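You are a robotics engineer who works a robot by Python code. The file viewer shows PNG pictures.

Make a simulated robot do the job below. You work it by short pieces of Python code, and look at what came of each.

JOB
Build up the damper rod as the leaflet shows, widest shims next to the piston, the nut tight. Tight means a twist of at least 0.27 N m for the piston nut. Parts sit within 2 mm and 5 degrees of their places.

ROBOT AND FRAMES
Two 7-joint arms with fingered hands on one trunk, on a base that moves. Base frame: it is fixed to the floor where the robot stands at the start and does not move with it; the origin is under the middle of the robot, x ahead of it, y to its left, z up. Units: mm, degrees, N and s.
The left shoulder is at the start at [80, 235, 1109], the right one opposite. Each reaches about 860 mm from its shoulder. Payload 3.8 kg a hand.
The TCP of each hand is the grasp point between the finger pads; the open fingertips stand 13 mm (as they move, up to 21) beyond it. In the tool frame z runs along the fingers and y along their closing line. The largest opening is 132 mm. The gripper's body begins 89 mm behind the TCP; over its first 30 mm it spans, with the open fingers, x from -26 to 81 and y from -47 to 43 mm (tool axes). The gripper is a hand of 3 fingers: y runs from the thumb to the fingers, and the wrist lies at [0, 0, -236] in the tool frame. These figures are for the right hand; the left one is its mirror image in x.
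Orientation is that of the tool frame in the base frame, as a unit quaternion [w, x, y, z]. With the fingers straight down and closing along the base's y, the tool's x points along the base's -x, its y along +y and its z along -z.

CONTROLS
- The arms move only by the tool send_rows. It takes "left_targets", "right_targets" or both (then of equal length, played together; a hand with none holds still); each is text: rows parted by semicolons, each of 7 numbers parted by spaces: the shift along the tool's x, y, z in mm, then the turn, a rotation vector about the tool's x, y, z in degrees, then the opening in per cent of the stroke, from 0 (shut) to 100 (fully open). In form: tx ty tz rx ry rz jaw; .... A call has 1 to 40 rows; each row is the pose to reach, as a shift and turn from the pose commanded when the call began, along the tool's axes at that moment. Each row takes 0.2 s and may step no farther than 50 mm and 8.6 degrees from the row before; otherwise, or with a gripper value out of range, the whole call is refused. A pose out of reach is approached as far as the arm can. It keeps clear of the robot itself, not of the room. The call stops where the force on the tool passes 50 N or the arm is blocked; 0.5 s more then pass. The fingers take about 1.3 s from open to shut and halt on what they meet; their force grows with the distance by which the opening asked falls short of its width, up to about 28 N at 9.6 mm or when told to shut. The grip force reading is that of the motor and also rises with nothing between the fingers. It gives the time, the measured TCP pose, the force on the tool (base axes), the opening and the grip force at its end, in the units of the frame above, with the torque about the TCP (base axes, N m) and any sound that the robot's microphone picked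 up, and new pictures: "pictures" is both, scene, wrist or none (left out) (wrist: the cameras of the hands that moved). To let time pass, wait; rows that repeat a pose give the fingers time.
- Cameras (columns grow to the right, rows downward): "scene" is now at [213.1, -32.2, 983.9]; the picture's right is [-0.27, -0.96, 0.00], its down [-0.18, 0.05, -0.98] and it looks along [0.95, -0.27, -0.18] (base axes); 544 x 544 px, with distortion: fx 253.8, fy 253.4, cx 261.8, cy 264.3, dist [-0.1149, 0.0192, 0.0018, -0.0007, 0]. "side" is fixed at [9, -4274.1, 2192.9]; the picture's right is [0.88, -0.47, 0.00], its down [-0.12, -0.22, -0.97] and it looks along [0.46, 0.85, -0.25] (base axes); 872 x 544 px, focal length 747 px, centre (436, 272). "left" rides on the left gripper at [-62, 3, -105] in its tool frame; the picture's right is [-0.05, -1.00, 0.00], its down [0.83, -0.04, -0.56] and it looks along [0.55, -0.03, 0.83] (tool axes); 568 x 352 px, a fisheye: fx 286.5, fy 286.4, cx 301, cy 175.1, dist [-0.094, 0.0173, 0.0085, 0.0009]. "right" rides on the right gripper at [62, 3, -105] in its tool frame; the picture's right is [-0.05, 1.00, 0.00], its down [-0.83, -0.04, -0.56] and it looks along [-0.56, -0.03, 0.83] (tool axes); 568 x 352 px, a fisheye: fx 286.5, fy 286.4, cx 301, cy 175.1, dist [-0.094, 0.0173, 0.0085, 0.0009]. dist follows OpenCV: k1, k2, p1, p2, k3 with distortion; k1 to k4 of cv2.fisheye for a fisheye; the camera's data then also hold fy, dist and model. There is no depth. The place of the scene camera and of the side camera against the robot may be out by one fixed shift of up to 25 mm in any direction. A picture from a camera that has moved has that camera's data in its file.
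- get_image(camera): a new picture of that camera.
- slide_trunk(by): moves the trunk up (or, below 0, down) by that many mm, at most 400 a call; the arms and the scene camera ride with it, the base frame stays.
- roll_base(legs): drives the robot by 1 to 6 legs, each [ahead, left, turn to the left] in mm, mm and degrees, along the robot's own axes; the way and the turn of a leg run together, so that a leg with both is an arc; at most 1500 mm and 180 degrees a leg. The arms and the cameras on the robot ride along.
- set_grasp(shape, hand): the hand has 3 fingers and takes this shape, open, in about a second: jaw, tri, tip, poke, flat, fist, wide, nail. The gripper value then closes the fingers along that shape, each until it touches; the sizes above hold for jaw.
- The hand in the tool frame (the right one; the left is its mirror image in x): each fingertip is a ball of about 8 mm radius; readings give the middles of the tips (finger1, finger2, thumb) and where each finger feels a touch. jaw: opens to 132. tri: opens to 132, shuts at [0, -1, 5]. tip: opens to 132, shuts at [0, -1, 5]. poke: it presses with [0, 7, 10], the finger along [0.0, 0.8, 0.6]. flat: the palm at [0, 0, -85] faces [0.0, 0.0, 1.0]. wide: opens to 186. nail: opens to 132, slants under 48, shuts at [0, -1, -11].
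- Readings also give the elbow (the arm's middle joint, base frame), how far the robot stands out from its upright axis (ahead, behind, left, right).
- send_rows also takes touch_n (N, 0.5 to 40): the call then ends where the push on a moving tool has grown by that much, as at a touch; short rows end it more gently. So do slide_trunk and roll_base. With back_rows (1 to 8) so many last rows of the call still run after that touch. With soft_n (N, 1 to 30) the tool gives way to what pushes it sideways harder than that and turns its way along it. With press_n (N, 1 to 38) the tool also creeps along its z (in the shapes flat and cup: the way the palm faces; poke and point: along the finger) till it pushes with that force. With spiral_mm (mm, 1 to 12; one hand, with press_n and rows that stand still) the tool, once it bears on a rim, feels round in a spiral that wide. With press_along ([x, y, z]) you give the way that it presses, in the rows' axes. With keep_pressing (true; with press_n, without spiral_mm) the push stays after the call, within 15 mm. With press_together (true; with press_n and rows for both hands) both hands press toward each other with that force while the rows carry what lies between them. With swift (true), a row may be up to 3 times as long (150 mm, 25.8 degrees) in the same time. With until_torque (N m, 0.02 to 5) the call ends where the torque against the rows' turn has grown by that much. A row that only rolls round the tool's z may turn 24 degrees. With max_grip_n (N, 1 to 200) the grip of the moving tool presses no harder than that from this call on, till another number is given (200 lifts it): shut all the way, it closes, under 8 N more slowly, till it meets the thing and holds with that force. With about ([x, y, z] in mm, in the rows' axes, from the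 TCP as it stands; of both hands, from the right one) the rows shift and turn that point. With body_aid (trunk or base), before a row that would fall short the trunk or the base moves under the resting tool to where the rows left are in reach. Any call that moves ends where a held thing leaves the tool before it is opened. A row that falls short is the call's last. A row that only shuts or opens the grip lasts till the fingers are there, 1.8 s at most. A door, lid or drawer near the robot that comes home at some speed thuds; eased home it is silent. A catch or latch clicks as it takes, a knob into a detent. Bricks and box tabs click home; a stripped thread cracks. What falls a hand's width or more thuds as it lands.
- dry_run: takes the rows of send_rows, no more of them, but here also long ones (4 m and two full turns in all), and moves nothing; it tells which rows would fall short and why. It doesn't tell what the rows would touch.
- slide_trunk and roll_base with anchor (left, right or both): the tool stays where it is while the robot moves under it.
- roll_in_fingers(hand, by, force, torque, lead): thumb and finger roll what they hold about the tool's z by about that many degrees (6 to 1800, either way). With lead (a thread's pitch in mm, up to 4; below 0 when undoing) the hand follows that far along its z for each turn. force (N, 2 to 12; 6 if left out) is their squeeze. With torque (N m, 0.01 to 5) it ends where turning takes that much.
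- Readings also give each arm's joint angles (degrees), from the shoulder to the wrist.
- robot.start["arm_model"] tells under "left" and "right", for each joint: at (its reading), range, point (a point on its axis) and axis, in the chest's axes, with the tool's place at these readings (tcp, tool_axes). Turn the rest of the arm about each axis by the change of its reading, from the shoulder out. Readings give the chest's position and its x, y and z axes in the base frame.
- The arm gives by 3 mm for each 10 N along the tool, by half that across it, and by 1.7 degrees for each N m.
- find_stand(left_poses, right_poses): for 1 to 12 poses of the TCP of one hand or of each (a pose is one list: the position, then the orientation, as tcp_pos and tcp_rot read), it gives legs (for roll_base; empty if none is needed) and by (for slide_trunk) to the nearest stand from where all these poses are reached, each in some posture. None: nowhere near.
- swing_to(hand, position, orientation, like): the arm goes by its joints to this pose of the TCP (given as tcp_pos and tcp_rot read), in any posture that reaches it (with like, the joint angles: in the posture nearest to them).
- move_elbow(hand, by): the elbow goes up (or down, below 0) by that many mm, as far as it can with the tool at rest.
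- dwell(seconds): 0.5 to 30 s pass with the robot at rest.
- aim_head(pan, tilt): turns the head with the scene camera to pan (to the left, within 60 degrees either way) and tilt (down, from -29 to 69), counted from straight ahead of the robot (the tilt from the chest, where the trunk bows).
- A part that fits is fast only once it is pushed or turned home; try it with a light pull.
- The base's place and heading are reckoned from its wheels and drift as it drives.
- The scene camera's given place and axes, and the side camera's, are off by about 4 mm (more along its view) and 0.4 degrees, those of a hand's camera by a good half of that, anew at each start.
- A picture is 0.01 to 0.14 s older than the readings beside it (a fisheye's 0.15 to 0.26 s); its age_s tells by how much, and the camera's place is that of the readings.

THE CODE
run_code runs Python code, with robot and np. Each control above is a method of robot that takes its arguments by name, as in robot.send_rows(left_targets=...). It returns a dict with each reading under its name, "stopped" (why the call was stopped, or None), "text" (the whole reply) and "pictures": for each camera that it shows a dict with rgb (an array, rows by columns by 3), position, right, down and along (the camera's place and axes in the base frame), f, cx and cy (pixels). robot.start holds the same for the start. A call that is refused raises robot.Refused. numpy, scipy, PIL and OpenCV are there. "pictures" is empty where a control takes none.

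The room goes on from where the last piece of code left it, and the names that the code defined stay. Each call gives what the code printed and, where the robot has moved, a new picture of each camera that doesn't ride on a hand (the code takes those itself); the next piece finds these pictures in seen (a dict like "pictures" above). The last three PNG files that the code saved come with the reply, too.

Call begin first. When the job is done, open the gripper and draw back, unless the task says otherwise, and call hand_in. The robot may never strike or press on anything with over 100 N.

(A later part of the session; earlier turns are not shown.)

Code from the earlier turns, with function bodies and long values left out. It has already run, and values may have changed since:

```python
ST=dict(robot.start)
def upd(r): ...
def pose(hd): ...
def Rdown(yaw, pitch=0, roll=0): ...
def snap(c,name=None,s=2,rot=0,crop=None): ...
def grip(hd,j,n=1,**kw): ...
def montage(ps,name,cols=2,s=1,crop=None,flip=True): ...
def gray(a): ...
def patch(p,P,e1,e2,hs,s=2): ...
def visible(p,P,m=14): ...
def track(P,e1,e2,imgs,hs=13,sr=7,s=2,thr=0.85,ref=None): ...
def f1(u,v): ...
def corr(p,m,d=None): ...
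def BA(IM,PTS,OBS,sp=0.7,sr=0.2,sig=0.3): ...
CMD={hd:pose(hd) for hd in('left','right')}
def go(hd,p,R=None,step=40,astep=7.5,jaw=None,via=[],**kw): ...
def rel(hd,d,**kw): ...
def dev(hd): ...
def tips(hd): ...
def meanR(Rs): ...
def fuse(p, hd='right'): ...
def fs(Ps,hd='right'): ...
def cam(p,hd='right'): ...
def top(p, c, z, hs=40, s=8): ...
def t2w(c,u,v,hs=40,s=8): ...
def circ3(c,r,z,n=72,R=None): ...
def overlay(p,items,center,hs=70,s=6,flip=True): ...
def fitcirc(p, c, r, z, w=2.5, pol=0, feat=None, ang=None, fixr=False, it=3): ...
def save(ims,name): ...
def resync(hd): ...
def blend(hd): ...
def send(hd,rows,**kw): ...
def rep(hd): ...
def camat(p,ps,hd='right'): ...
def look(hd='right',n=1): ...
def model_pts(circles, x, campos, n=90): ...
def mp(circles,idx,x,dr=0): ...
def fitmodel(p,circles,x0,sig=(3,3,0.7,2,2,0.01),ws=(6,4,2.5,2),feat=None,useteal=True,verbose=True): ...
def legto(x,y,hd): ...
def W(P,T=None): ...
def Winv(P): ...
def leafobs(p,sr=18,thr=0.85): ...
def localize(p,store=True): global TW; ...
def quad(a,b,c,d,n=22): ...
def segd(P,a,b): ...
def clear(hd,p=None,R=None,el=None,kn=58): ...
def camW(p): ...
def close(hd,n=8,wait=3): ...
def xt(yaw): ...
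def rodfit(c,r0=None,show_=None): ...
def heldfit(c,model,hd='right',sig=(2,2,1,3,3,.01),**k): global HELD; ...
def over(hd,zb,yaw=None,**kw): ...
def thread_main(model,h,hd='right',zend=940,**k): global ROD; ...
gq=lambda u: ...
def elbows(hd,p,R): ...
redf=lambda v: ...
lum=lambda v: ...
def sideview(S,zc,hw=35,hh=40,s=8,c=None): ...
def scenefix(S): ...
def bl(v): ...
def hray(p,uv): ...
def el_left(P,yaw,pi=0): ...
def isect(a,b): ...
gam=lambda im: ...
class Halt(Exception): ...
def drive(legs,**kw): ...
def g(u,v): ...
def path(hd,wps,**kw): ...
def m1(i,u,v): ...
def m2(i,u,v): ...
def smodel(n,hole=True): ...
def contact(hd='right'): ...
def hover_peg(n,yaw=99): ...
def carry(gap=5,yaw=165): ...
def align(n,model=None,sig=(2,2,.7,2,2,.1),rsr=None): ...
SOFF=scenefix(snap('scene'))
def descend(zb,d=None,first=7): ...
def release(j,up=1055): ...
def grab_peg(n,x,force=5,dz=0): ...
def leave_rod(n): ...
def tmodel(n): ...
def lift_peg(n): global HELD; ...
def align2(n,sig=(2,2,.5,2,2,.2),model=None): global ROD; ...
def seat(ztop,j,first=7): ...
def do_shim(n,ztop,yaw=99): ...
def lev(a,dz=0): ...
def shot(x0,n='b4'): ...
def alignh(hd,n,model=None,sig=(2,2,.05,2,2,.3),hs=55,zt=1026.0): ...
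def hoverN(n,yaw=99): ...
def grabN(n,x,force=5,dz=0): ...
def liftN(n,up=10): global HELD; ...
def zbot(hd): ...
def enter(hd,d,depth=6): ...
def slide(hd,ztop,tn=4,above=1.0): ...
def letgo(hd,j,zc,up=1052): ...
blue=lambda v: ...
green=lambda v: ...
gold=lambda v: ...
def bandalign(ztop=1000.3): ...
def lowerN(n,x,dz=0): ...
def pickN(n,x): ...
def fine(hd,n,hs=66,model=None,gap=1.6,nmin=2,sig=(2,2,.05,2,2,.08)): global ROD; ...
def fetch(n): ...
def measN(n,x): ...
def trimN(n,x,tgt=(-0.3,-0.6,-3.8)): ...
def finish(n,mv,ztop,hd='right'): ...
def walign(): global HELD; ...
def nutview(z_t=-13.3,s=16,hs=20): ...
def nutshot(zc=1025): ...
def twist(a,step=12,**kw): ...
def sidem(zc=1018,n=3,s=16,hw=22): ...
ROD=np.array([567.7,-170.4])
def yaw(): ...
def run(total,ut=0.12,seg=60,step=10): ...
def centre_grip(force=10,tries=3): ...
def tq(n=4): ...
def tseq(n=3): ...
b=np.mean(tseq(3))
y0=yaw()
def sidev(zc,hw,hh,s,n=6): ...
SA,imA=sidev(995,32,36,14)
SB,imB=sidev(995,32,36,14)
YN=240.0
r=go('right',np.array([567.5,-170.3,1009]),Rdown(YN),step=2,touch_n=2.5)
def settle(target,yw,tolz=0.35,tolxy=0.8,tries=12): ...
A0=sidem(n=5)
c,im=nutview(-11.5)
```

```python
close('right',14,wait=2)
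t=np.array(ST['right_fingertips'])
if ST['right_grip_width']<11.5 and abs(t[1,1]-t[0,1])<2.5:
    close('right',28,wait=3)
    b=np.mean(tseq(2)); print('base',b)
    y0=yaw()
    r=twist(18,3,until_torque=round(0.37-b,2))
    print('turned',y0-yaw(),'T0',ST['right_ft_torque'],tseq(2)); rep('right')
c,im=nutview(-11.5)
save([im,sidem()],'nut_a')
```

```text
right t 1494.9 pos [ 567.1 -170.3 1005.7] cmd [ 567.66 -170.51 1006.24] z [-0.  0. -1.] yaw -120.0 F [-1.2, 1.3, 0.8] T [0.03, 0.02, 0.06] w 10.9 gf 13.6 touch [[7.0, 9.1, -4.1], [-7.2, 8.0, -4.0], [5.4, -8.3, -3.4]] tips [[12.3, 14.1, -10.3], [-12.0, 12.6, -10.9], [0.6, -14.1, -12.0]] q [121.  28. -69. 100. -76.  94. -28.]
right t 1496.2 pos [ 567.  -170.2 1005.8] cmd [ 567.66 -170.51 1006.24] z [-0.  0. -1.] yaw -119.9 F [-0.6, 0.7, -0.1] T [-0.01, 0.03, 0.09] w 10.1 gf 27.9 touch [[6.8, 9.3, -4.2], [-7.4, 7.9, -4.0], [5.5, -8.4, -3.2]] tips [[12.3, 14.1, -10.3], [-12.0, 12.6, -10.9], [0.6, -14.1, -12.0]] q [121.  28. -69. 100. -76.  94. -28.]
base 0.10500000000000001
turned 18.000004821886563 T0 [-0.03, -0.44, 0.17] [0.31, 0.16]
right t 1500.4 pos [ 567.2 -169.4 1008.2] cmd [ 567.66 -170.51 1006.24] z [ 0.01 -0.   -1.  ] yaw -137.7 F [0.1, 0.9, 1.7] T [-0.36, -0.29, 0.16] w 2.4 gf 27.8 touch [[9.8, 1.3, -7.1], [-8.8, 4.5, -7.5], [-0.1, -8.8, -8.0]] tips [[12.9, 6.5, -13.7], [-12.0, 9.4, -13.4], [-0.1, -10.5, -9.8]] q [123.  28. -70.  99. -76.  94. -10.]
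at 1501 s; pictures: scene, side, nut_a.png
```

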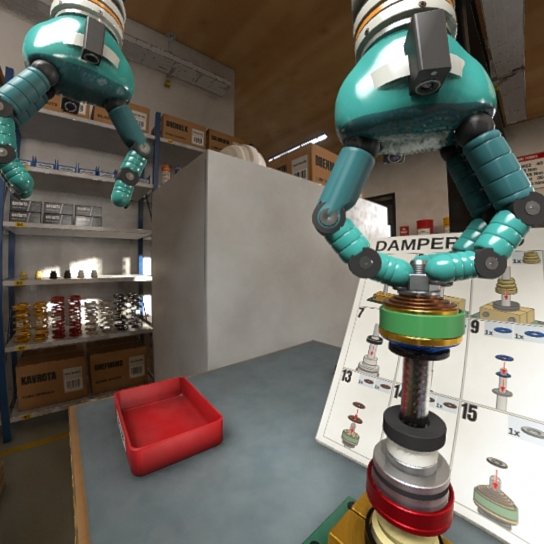

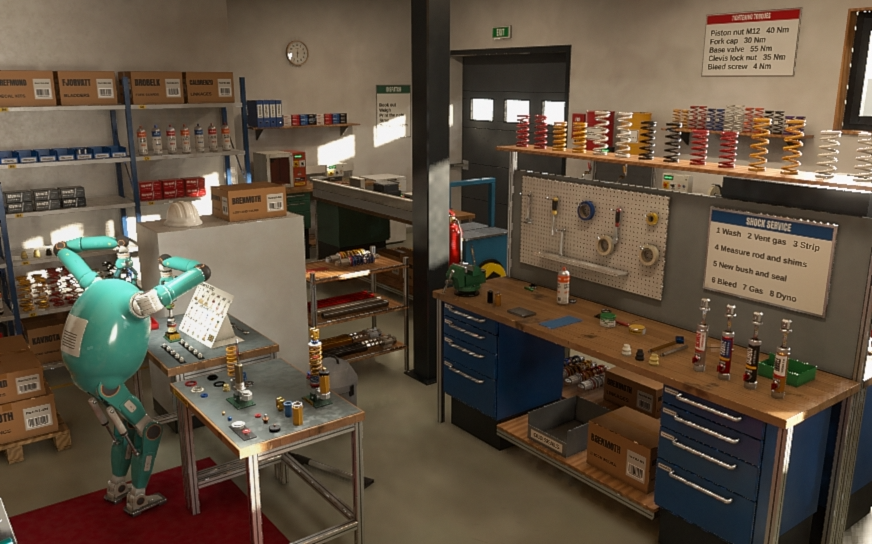

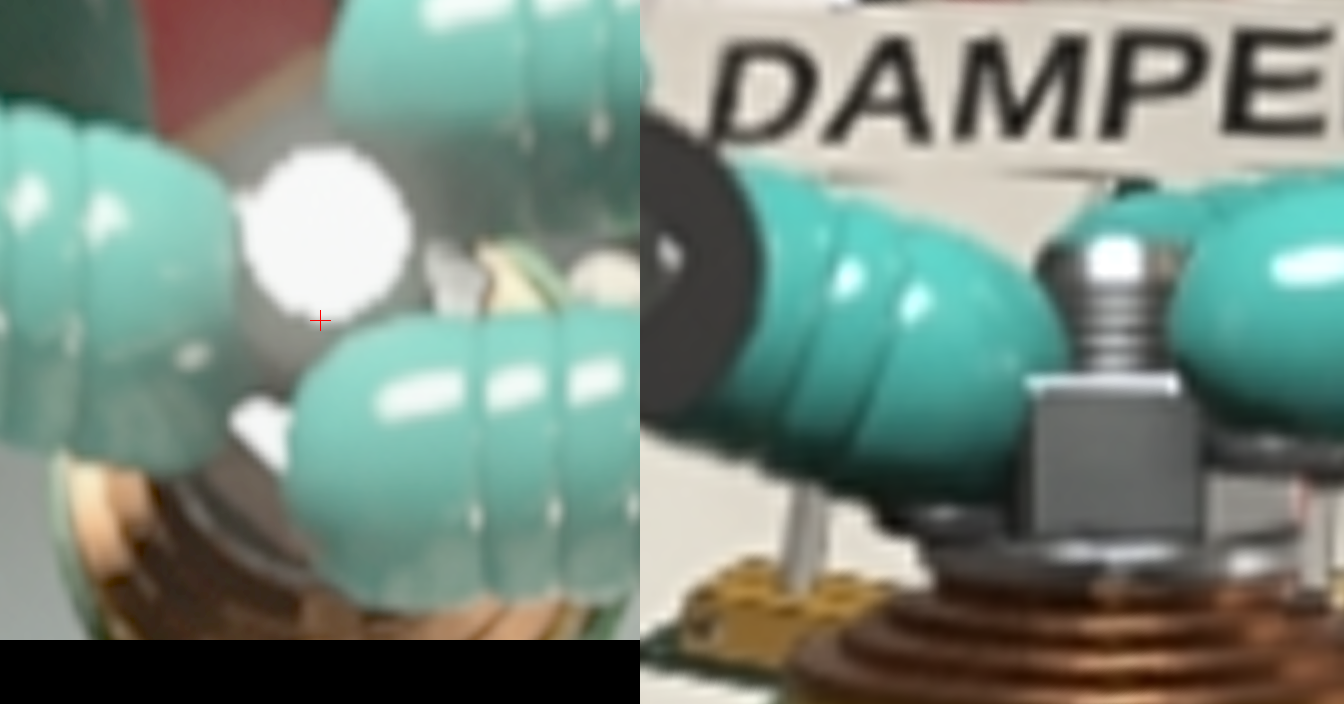

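```python
r=grip('right',30/1.32,n=3); rep('right')
print([l for l in r['text'].split('\n') if not l.startswith(('left','right','chest','head','stands','robot','trunk'))])
A1=sidem(n=5)
c,im=nutview(-10.5)
save([im],'nut_a'); save([A0,A1],'nut_b')
```

```text
right t 1502.9 pos [ 566.3 -170.6 1007.1] cmd [ 567.66 -170.51 1006.24] z [ 0.  0. -1.] yaw -137.9 F [1.0, -0.5, 0.8] T [0.03, 0.01, -0.02] w 29.3 gf 0.0 touch None tips [[12.4, 22.4, -11.3], [-12.1, 23.0, -10.6], [0.3, -25.1, -12.4]] q [122.  29. -70. 100. -76.  93. -10.]
['time: 1502.9', 'stops so far: 2']
at 1503 s; pictures: scene, side, nut_a.png, nut_b.png
```

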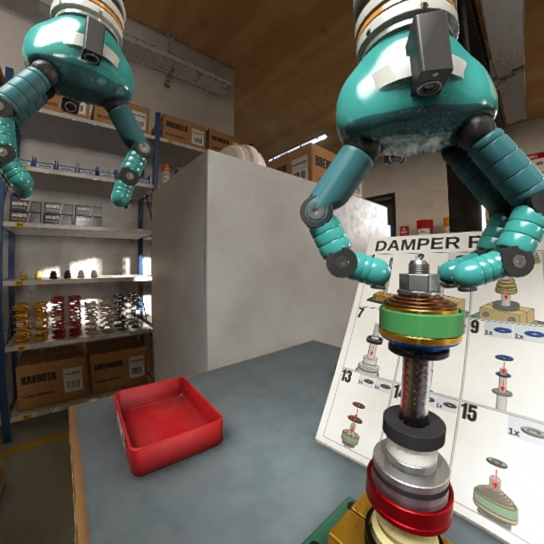

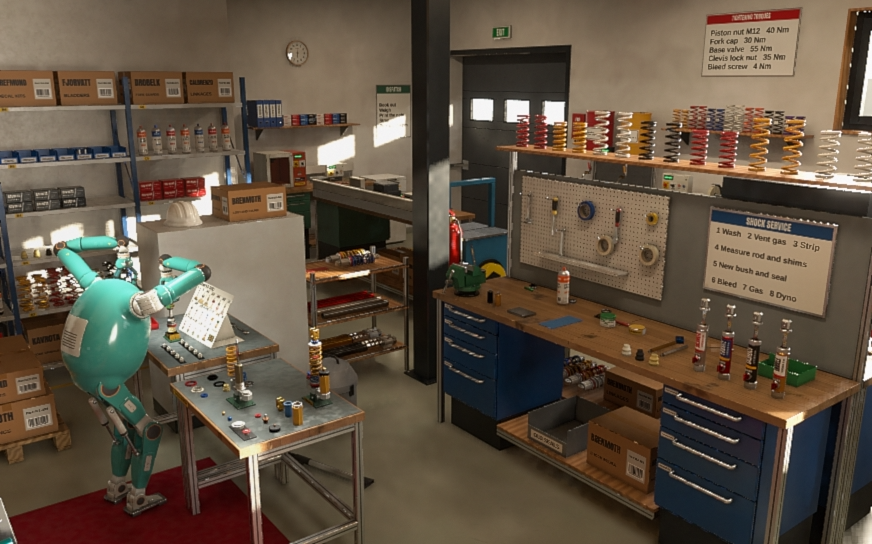

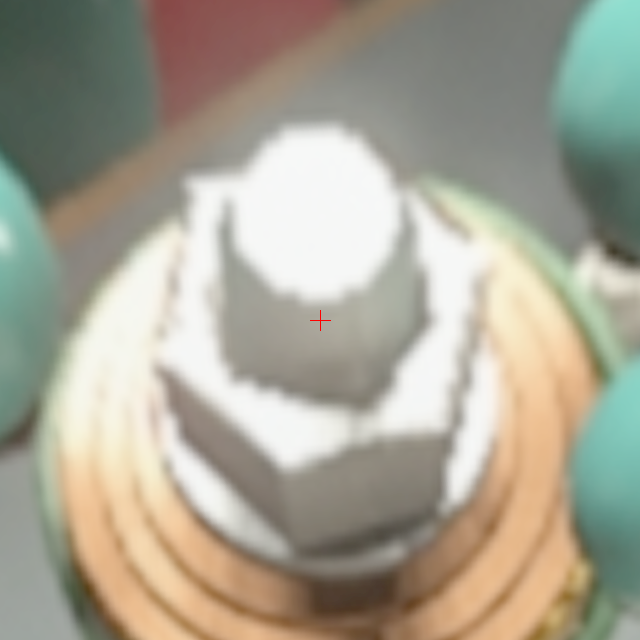

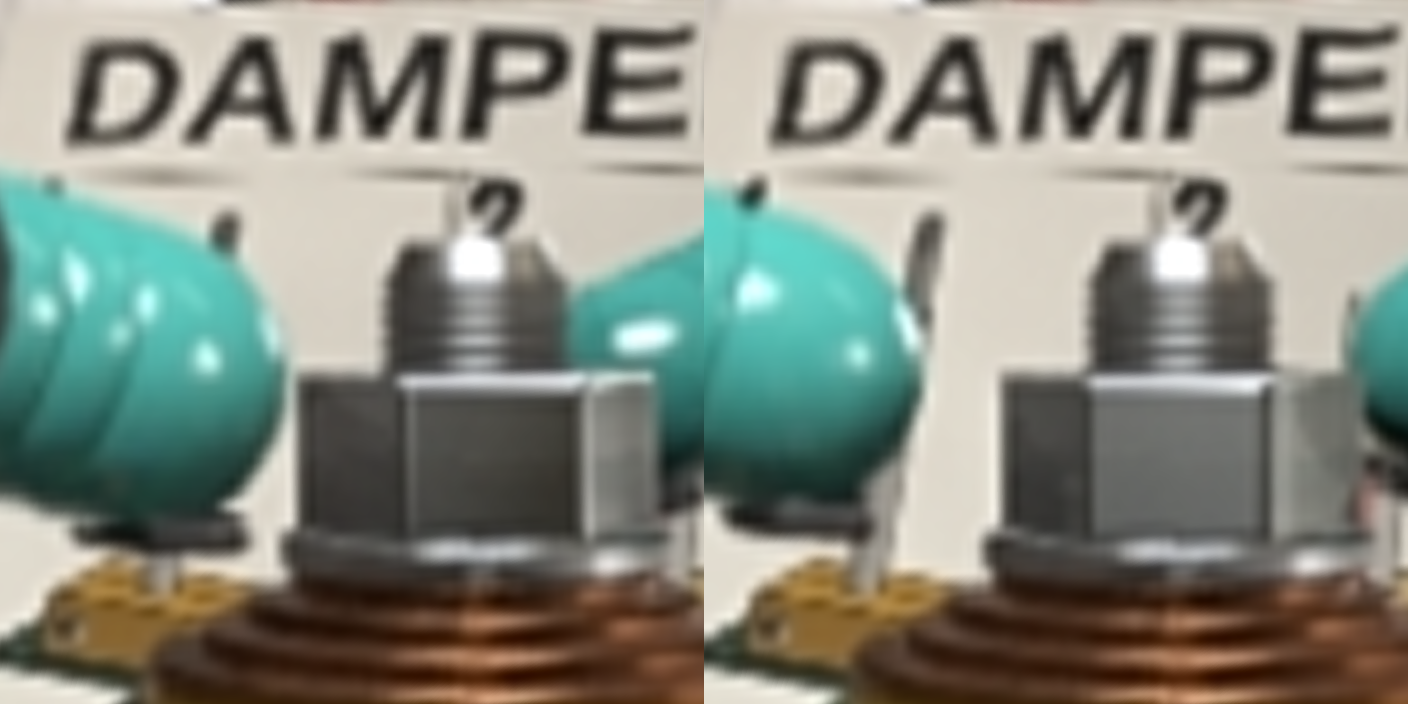

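```python
def stroke(yw,lim,z=1006.6,ang=16,step=2):
    settle([567.7,-170.5,z],yw)
    before=sidem(n=4)
    close('right',14,wait=2)
    t=np.array(ST['right_fingertips']); tc=ST['right_touch']
    ok=ST['right_grip_width']<11.2 and abs(t[1,1]-t[0,1])<2.2 and tc[2] is not None and tc[2][2]<-7.5
    if ok:
        close('right',28,wait=3)
        b=np.mean(tseq(2)); y0=yaw()
        r=twist(ang,step,until_torque=round(lim-b,2))
        print('base',b,'turned',y0-yaw(),'T0',ST['right_ft_torque'],'w',ST['right_grip_width'],ST['right_touch'])
    else: print('bad grip')
    grip('right',28/1.32,n=3)
    return before,sidem(n=4)
B0,B1_=stroke(235,0.32)
c,im=nutview(-11)
save([im],'nut_a'); save([B0,B1_],'nut_b'); print(yaw())
```

```text
settle 10 [ 567.9 -169.9 1006.6] [0.0, 0.0, 0.6]
right t 1510.8 pos [ 567.8 -169.9 1006.6] cmd [ 567.66 -170.45 1006.33] z [ 0.  0. -1.] yaw -125.0 F [0.1, 0.2, 0.8] T [0.01, 0.01, 0.04] w 9.0 gf 14.3 touch [[7.5, 7.2, -4.0], [-6.9, 6.0, -4.5], [2.2, -10.1, -4.6]] tips [[12.1, 11.8, -11.1], [-10.9, 11.9, -10.6], [0.0, -16.0, -12.0]] q [122.  28. -69. 100. -76.  94. -23.]
bad grip
234.98740906202187
at 1513 s; pictures: scene, side, nut_a.png, nut_b.png
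```

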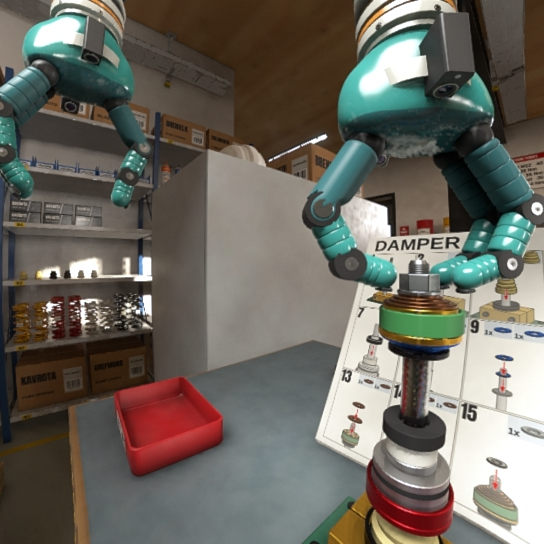

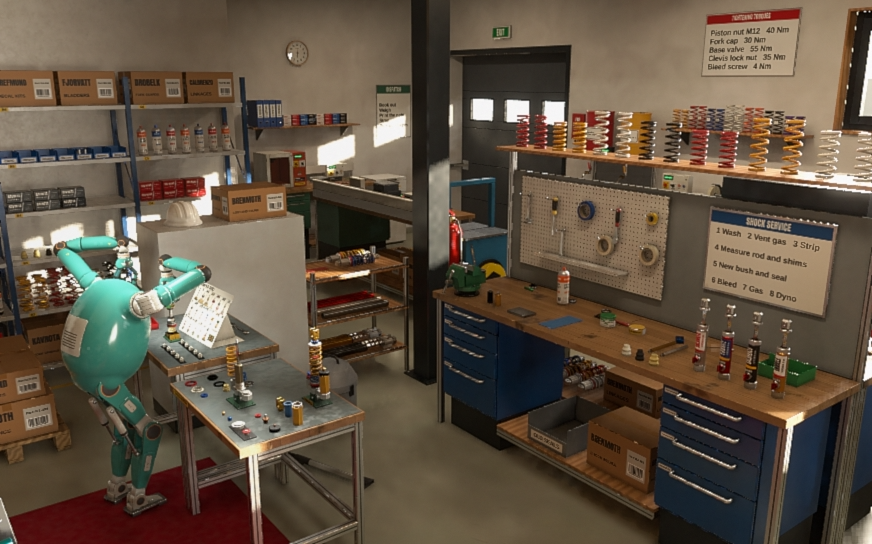

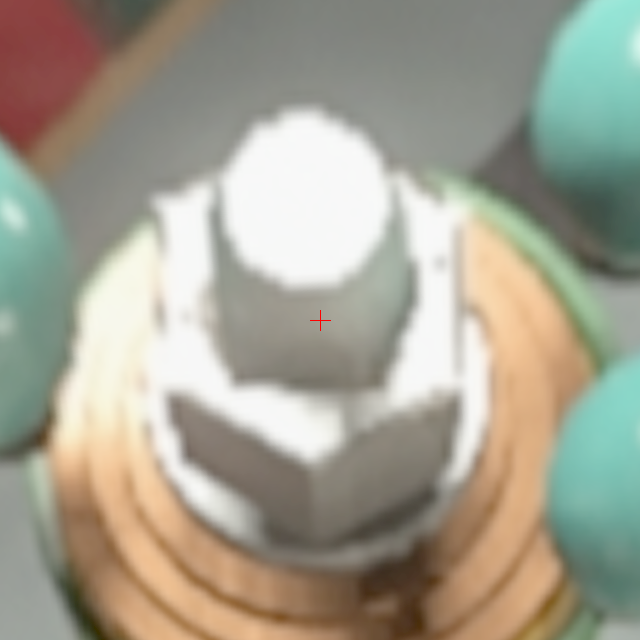

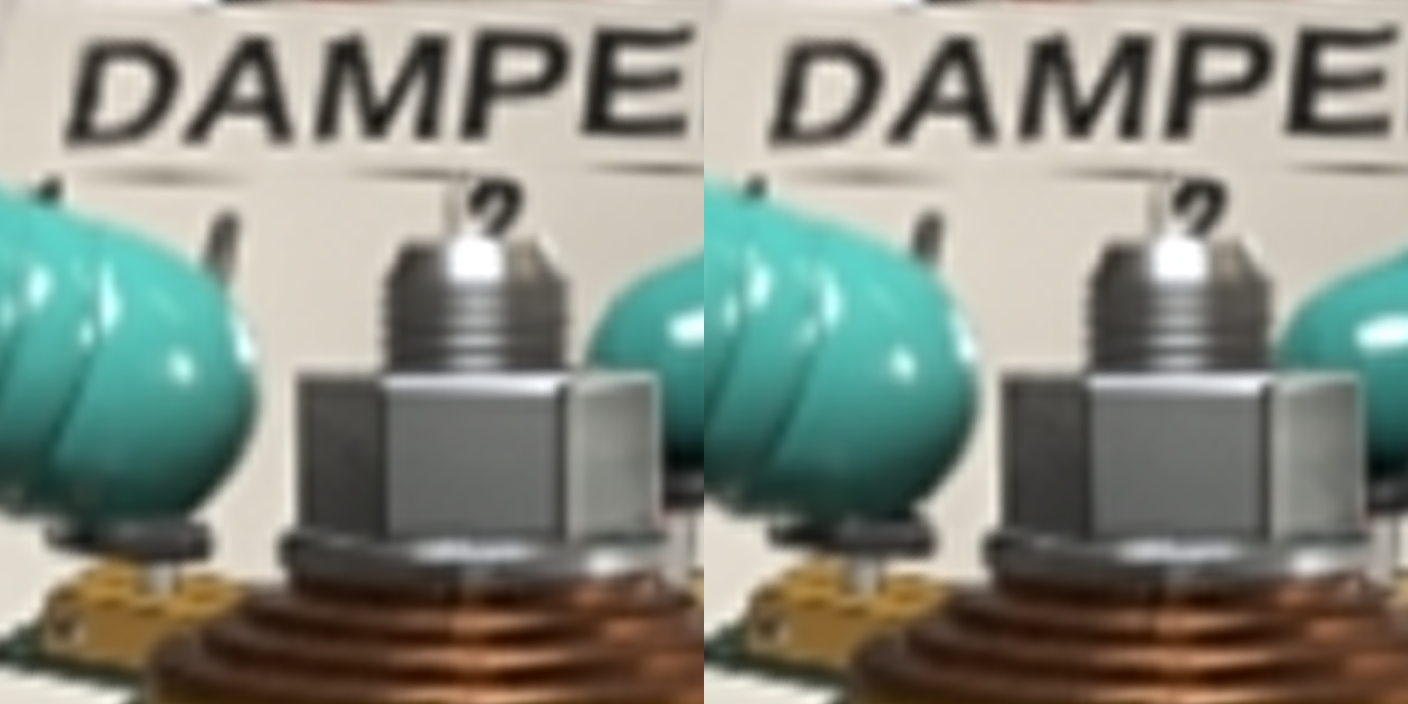

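```python
def stroke(yw,lim,z=1007.0,ang=16,step=2):
    settle([567.5,-170.4,z],yw,tolz=0.5,tolxy=1.0)
    before=sidem(n=4)
    close('right',14,wait=2)
    t=np.array(ST['right_fingertips']); tc=ST['right_touch']
    ok=8<ST['right_grip_width']<11.2 and abs(t[1,1]-t[0,1])<2.2 and tc[2] is not None and abs(tc[2][0])<3.5 and max(tc[0][1],tc[1][1])<8.8
    if ok:
        close('right',28,wait=3)
        b=np.mean(tseq(2)); y0=yaw()
        r=twist(ang,step,until_torque=round(lim-b,2))
        print('base',b,'turned',y0-yaw(),'T0',ST['right_ft_torque'],'w',ST['right_grip_width'],ST['right_touch'])
    else: print('bad grip')
    grip('right',28/1.32,n=3)
    return before,sidem(n=4)
B0,B1_=stroke(235,0.32)
c,im=nutview(-11)
save([im],'nut_a'); save([B0,B1_],'nut_b'); print(yaw())
```

```text
settle 4 [ 567.  -170.4 1007.1] [0.2, -0.1, 0.2]
right t 1516.8 pos [ 567.3 -170.6 1006.9] cmd [ 567.72 -170.25 1007.04] z [ 0.  0. -1.] yaw -125.0 F [0.6, -0.5, -0.3] T [-0.01, 0.03, -0.01] w 10.4 gf 9.5 touch [[6.7, 6.5, -4.7], [-7.1, 6.7, -4.9], [-0.3, -10.0, -11.1]] tips [[11.5, 12.0, -11.0], [-12.5, 12.8, -11.5], [0.8, -16.2, -12.3]] q [122.  28. -69.  99. -76.  94. -23.]
right t 1518.5 pos [ 567.3 -170.6 1007.4] cmd [ 567.72 -170.25 1007.04] z [ 0. -0. -1.] yaw -125.0 F [0.8, -0.1, 1.1] T [-0.04, -0.1, 0.02] w 8.6 gf 27.6 touch [[6.8, 5.6, -3.8], [-7.6, 7.1, -3.8], [1.2, -10.0, -9.2]] tips [[12.3, 10.6, -10.1], [-12.2, 11.7, -10.0], [0.5, -16.0, -12.6]] q [122.  28. -69.  99. -76.  94. -23.]
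base -0.005 turned 15.893963941414398 T0 [-0.06, 0.03, 0.22] w 8.1 [[6.7, 5.4, -5.0], [-7.4, 7.8, -3.0], [1.6, -10.7, -8.3]]
219.09344512060747
at 1525 s; pictures: scene, side, nut_a.png, nut_b.png
```

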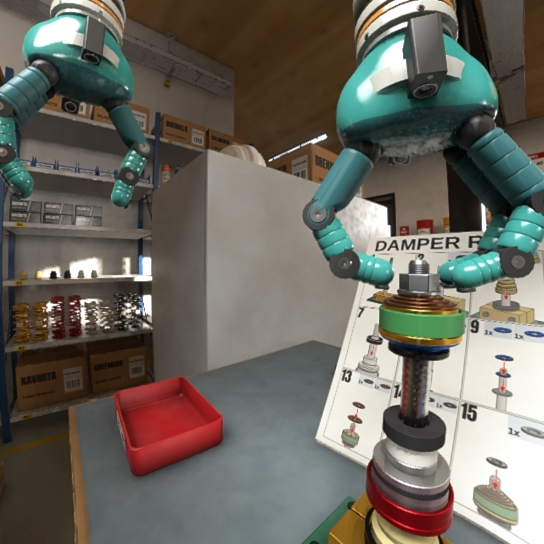

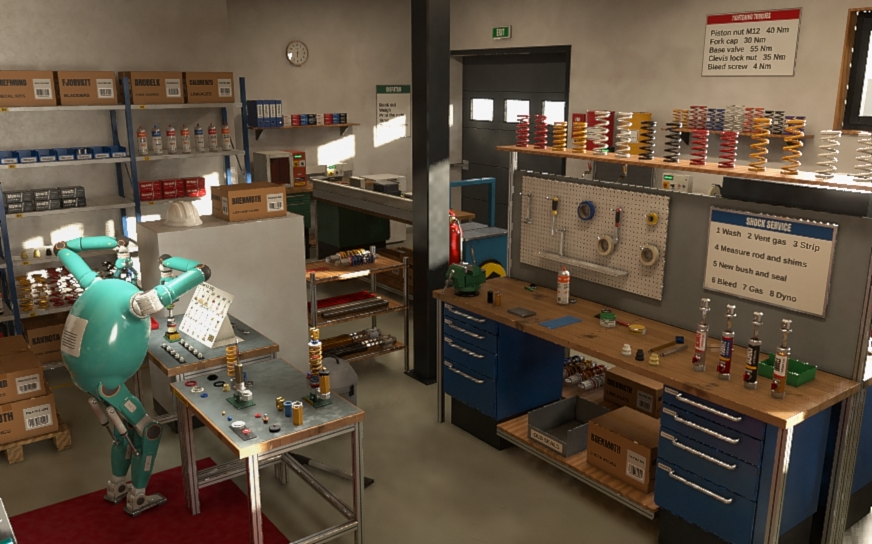

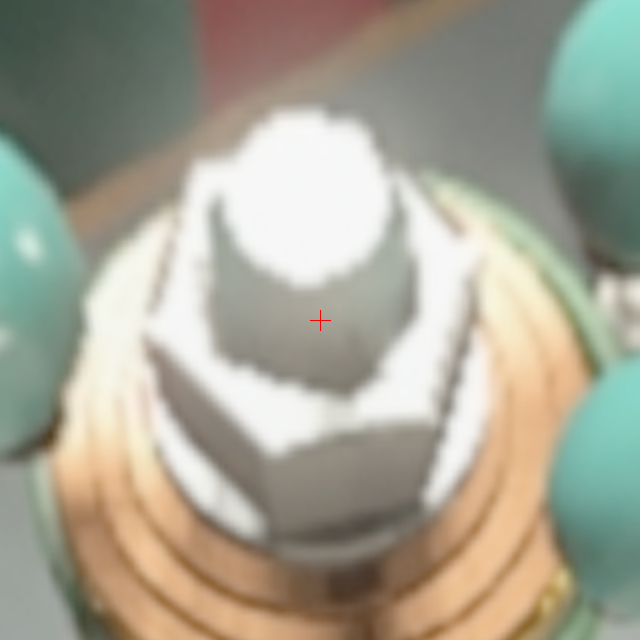

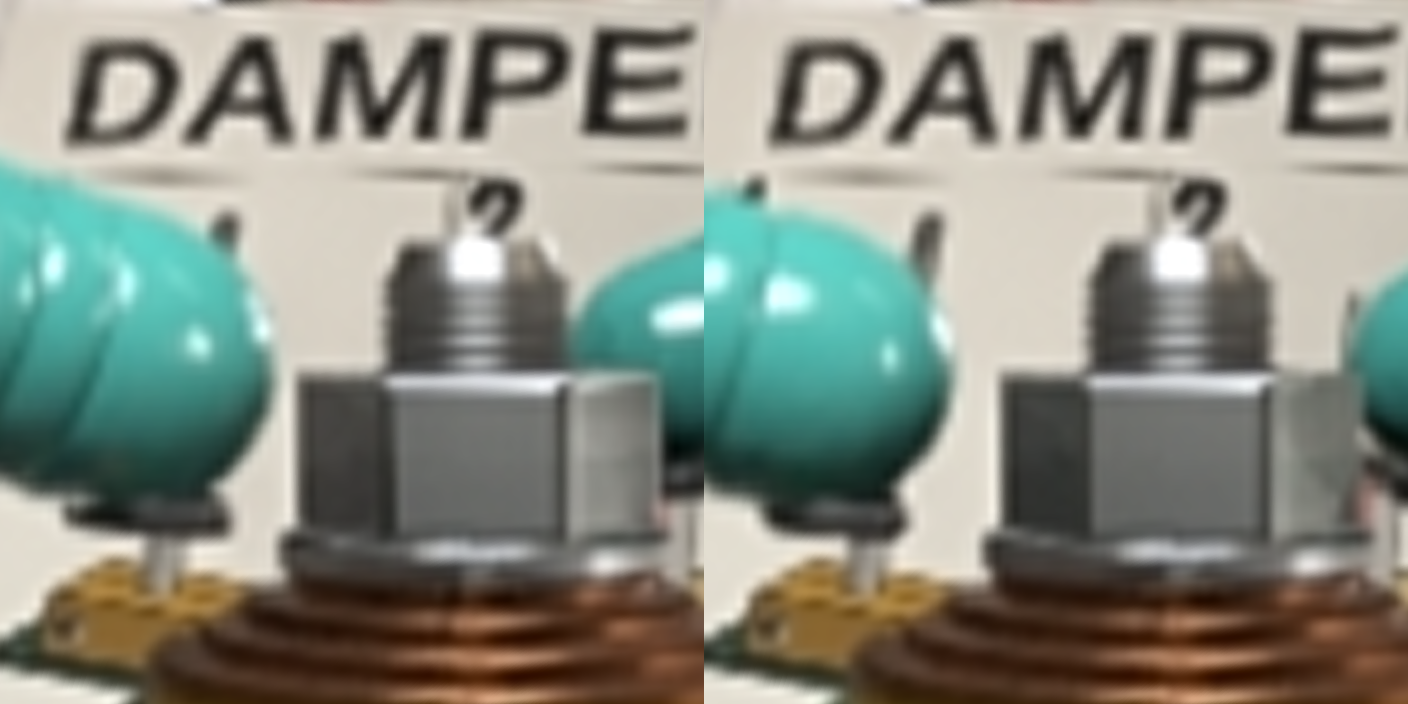

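```python
B0,B1_=stroke(236,0.33,z=1006.8,ang=18,step=4.5)
c,im=nutview(-11)
save([im],'nut_a'); save([B0,B1_],'nut_b'); print(yaw())
```

```text
settle 11 [ 567.9 -171.4 1006.5] [0.2, -0.1, 0.3]
right t 1533.7 pos [ 568.1 -171.  1006.4] cmd [ 567.59 -170.79 1006.97] z [-0. -0. -1.] yaw -124.1 F [1.3, -0.9, 0.6] T [-0.04, -0.04, -0.04] w 9.5 gf 9.7 touch [[7.2, 6.5, -5.5], [-7.0, 7.0, -4.8], [-0.2, -9.8, -11.0]] tips [[12.2, 10.4, -11.1], [-12.4, 12.8, -10.5], [0.0, -17.0, -11.8]] q [121.  28. -69.  99. -77.  95. -24.]
bad grip
235.9915766400959
at 1536 s; pictures: scene, side, nut_a.png, nut_b.png
```

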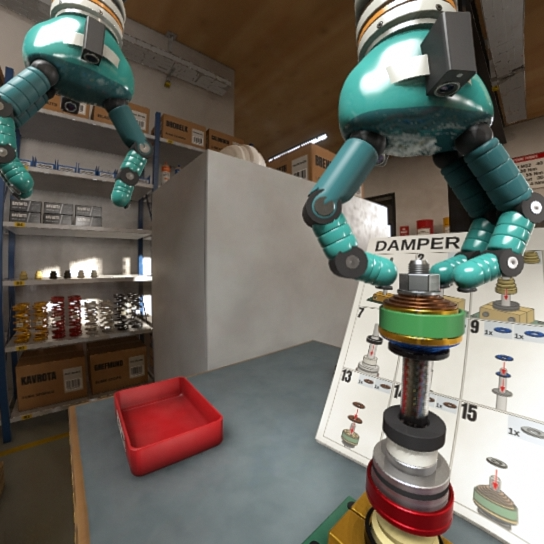

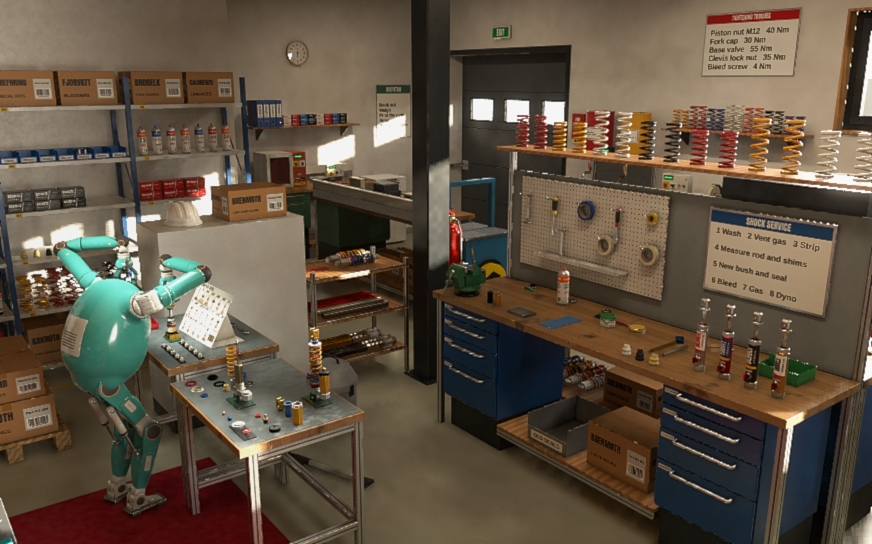

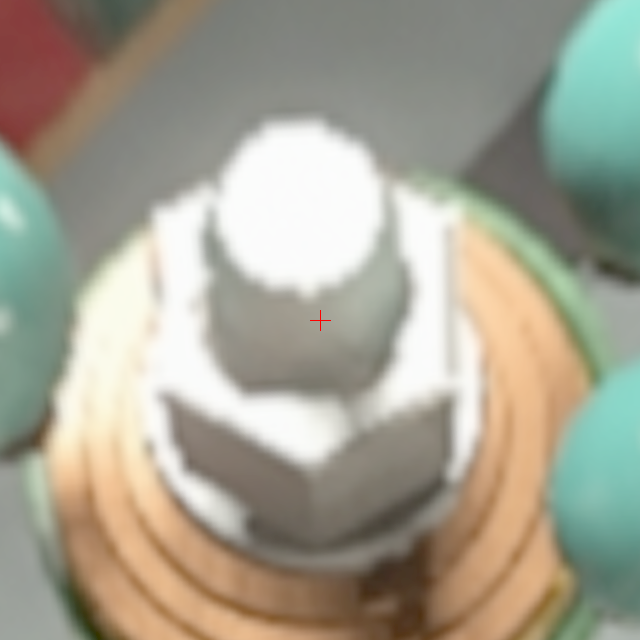

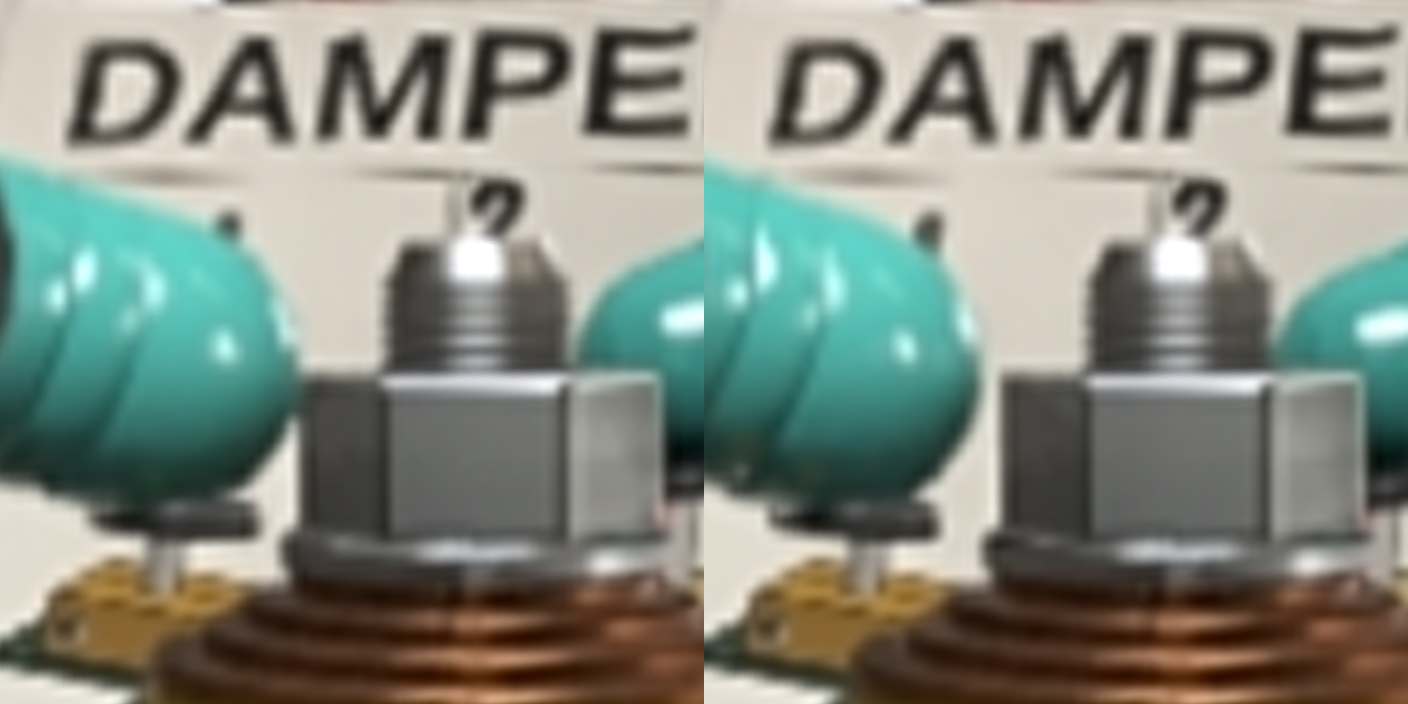

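```python
def stroke_here(lim,ang,step):
    close('right',14,wait=2); tc=ST['right_touch']
    ok=8<ST['right_grip_width']<11.2 and all(x is not None for x in tc) and abs(tc[0][1]-tc[1][1])<2.2 and abs(tc[2][0])<3.5 and max(tc[0][1],tc[1][1])<8.8
    if ok:
        close('right',28,wait=3)
        b=np.mean(tseq(3)); y0=yaw()
        r=twist(ang,step,until_torque=round(lim-b,2))
        print('base',b,'turned',y0-yaw(),'T0',ST['right_ft_torque'],'w',ST['right_grip_width'],ST['right_touch'])
    else: print('bad grip')
    grip('right',28/1.32,n=3)
B0=B1_
stroke_here(0.33,18,4.5)
B1_=sidem(n=4)
save([B0,B1_],'nut_b'); print(yaw())
```

```text
right t 1537.9 pos [ 569.  -169.8 1006.7] cmd [ 567.59 -170.79 1006.97] z [-0. -0. -1.] yaw -124.1 F [1.4, 0.1, -0.4] T [-0.02, -0.02, 0.0] w 10.4 gf 9.7 touch [[7.0, 5.1, -4.9], [-7.3, 7.0, -5.2], [-0.2, -11.1, -10.5]] tips [[12.3, 9.4, -11.6], [-12.4, 12.5, -10.8], [0.5, -17.6, -11.7]] q [121.  28. -69.  99. -77.  95. -24.]
right t 1539.3 pos [ 569.  -169.8 1007. ] cmd [ 567.59 -170.79 1006.97] z [-0. -0. -1.] yaw -124.2 F [1.1, -0.8, 1.6] T [-0.09, -0.07, -0.03] w 8.2 gf 28.0 touch [[6.7, 4.1, -4.5], [-7.2, 6.9, -4.0], [-0.5, -11.2, -8.8]] tips [[12.5, 10.6, -9.7], [-12.2, 12.3, -10.4], [0.2, -16.1, -11.1]] q [121.  28. -69.  99. -77.  95. -24.]
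base -0.03333333333333333 turned 17.99999999999997 T0 [-0.1, -0.02, 0.2] w 6.9 [[7.0, 3.6, -5.9], [-7.2, 7.9, -3.0], [1.0, -11.1, -8.0]]
217.99157664009593
at 1545 s; pictures: scene, side, nut_b.png
```

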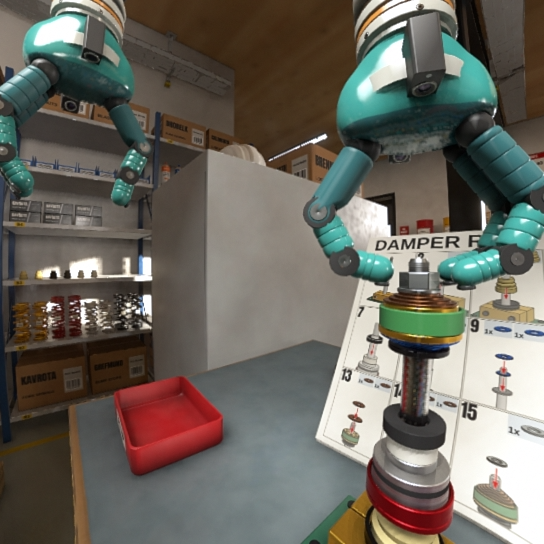

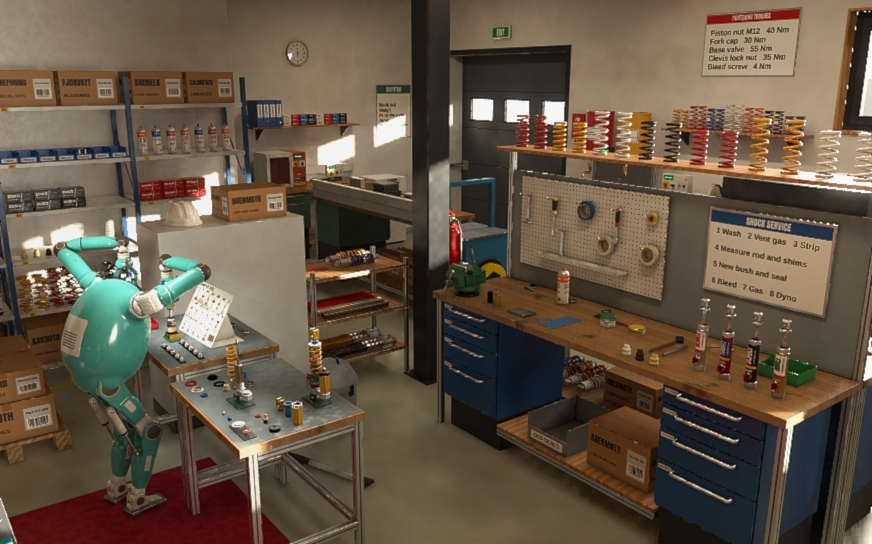

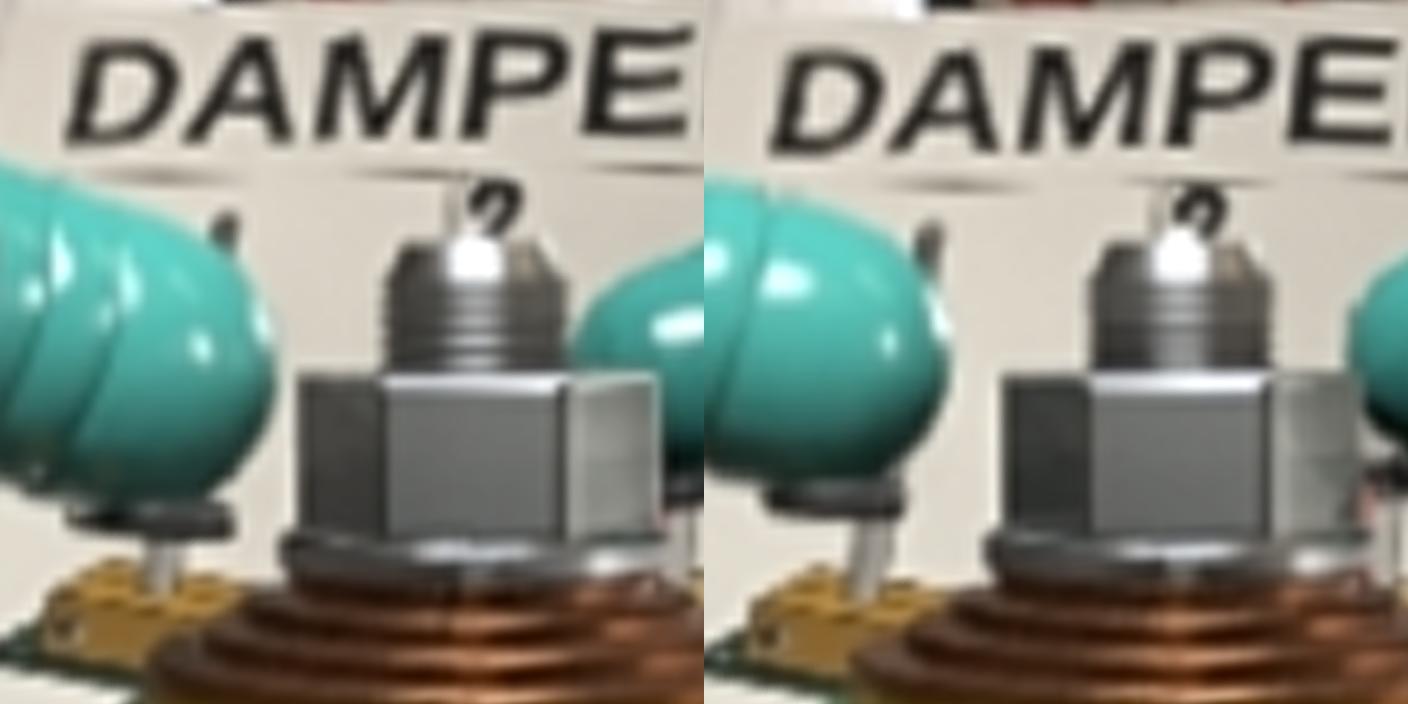

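```python
settle([566.7,-170.9,1006.9],236,tolz=0.5,tolxy=0.9)
B0=sidem(n=4)
stroke_here(0.30,20,2.5)
B1_=sidem(n=4)
save([B0,B1_],'nut_b'); print(yaw())
```

```text
settle 11 [ 566.8 -171.2 1007.3] [0.5, -0.1, 0.5]
right t 1553.8 pos [ 566.1 -172.4 1007.5] cmd [ 566.64 -170.7  1007.02] z [ 0.  0. -1.] yaw -123.8 F [-1.3, -2.0, -0.5] T [-0.02, -0.09, -0.03] w 8.8 gf 13.7 touch [[6.7, 9.4, -5.0], [-6.0, 2.4, -3.9], [0.1, -10.3, -9.7]] tips [[12.4, 14.2, -10.0], [-11.5, 8.4, -9.8], [-0.4, -15.7, -12.0]] q [122.  28. -69. 100. -76.  94. -24.]
bad grip
236.05110790752232
at 1555 s; pictures: scene, side, nut_b.png
```

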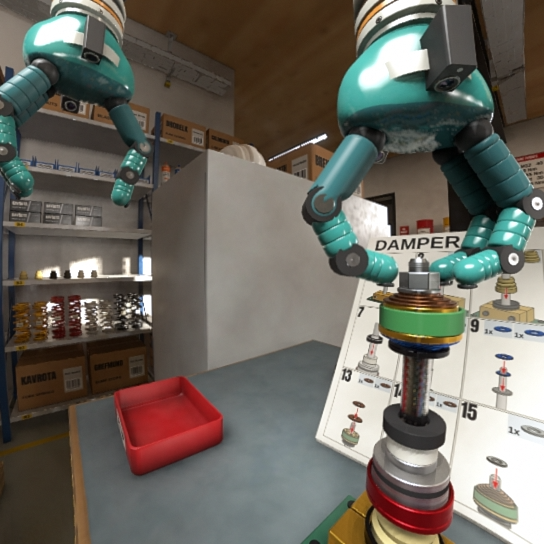

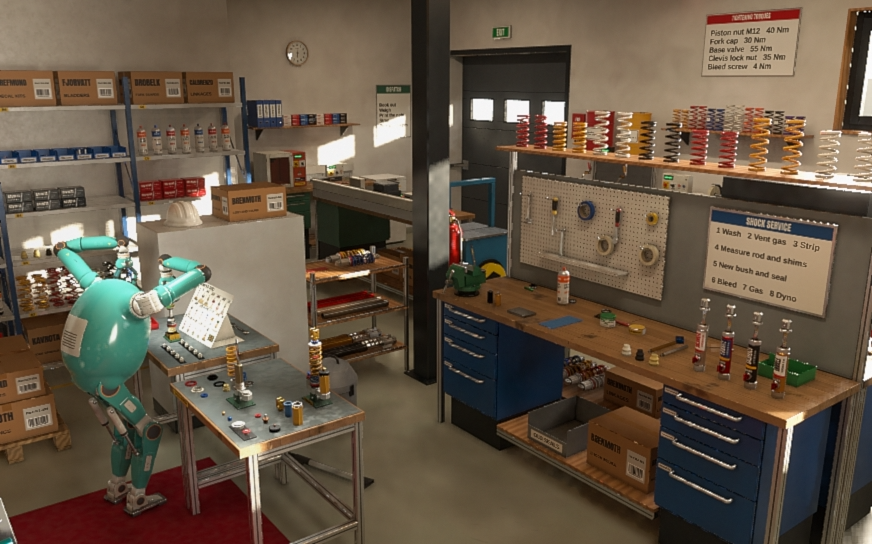

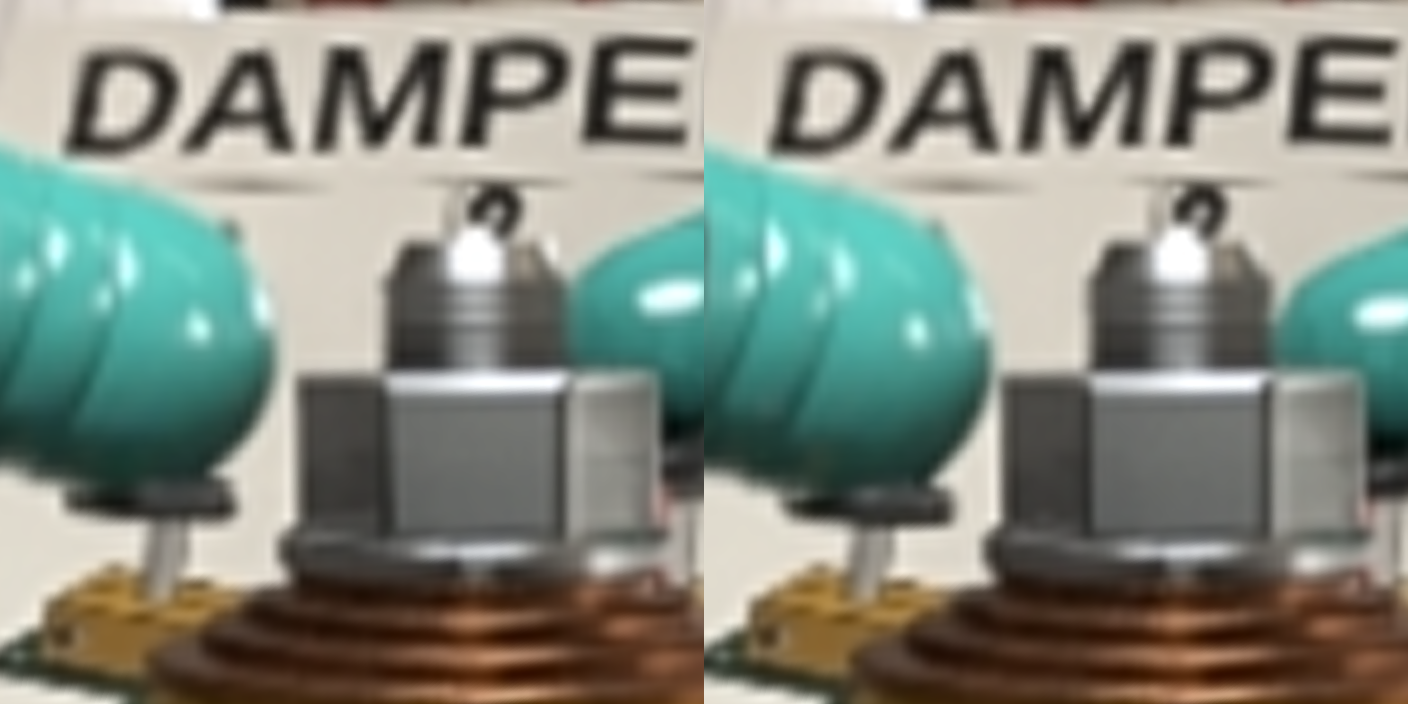

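```python
def good_grip(yw,tries=6):
    tgt=np.array([567.15,-170.55,1006.6])
    for k in range(tries):
        settle(tgt,yw,tolz=0.45,tolxy=0.7,tries=8)
        close('right',14,wait=2); tc=ST['right_touch']; t=np.array(ST['right_fingertips'])
        if all(x is not None for x in tc):
            d=0.6*(tc[0][1]-tc[1][1])+0.4*(t[0,1]-t[1,1])
            print('   d',d)
            if 8<ST['right_grip_width']<11.2 and -0.3<d<2.6 and abs(tc[2][0])<3.5 and max(tc[0][1],tc[1][1])<9: return True
        grip('right',26/1.32,n=3)
    return False
if good_grip(236):
    close('right',28,wait=3)
    b=np.mean(tseq(3)); y0=yaw()
    r=twist(20,2.5,until_torque=round(0.30-min(b,0),2))
    print('base',b,'turned',y0-yaw(),'T0',ST['right_ft_torque'],'w',ST['right_grip_width'],ST['right_touch'])
    grip('right',28/1.32,n=3)
B1_=sidem(n=4)
save([B0,B1_],'nut_b'); print(yaw())
```

```text
settle 7 [ 567.  -169.8 1006.7] [-0.4, 0.3, 1.0]
right t 1561.2 pos [ 567.8 -170.8 1006.7] cmd [ 567.06 -170.41 1006.47] z [-0. -0. -1.] yaw -124.1 F [0.0, -2.8, -0.3] T [-0.04, -0.07, 0.01] w 10.0 gf 13.9 touch [[6.4, 9.5, -3.5], [-6.5, 5.2, -4.6], [-0.1, -10.3, -11.9]] tips [[12.5, 13.5, -11.1], [-11.9, 10.0, -9.5], [-0.6, -16.2, -12.5]] q [122.  28. -69.  99. -76.  94. -24.]
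   d 3.9799999999999995
settle 3 [ 567.4 -171.2 1006.5] [0.2, 0.8, -0.3]
right t 1566.1 pos [ 567.6 -171.3 1006.6] cmd [ 567.28 -170.32 1006.63] z [-0. -0. -1.] yaw -124.1 F [0.9, -0.3, 0.1] T [-0.02, -0.03, -0.01] w 10.5 gf 9.9 touch [[7.2, 8.7, -4.9], [-6.8, 6.7, -6.1], [-0.1, -9.6, -11.0]] tips [[11.9, 13.8, -10.8], [-12.2, 12.2, -10.8], [0.1, -15.1, -12.2]] q [122.  28. -69.  99. -76.  94. -24.]
   d 1.84
right t 1567.4 pos [ 567.8 -171.4 1006.4] cmd [ 567.28 -170.32 1006.63] z [ 0.  0. -1.] yaw -124.1 F [0.8, 0.1, 0.1] T [-0.08, -0.08, 0.0] w 10.5 gf 19.2 touch [[7.0, 7.9, -4.1], [-7.0, 7.6, -5.1], [-0.1, -10.1, -11.0]] tips [[11.9, 12.8, -10.9], [-12.2, 12.2, -10.8], [0.1, -15.1, -12.2]] q [122.  28. -69. 100. -76.  94. -24.]
base -0.006666666666666665 turned 19.999992069550018 T0 [-0.11, -0.01, 0.28] w 8.7 [[7.0, 6.1, -4.7], [-6.8, 9.9, -3.3], [1.3, -10.2, -8.0]]
215.99157271712457
at 1574 s; pictures: scene, side, nut_b.png
```

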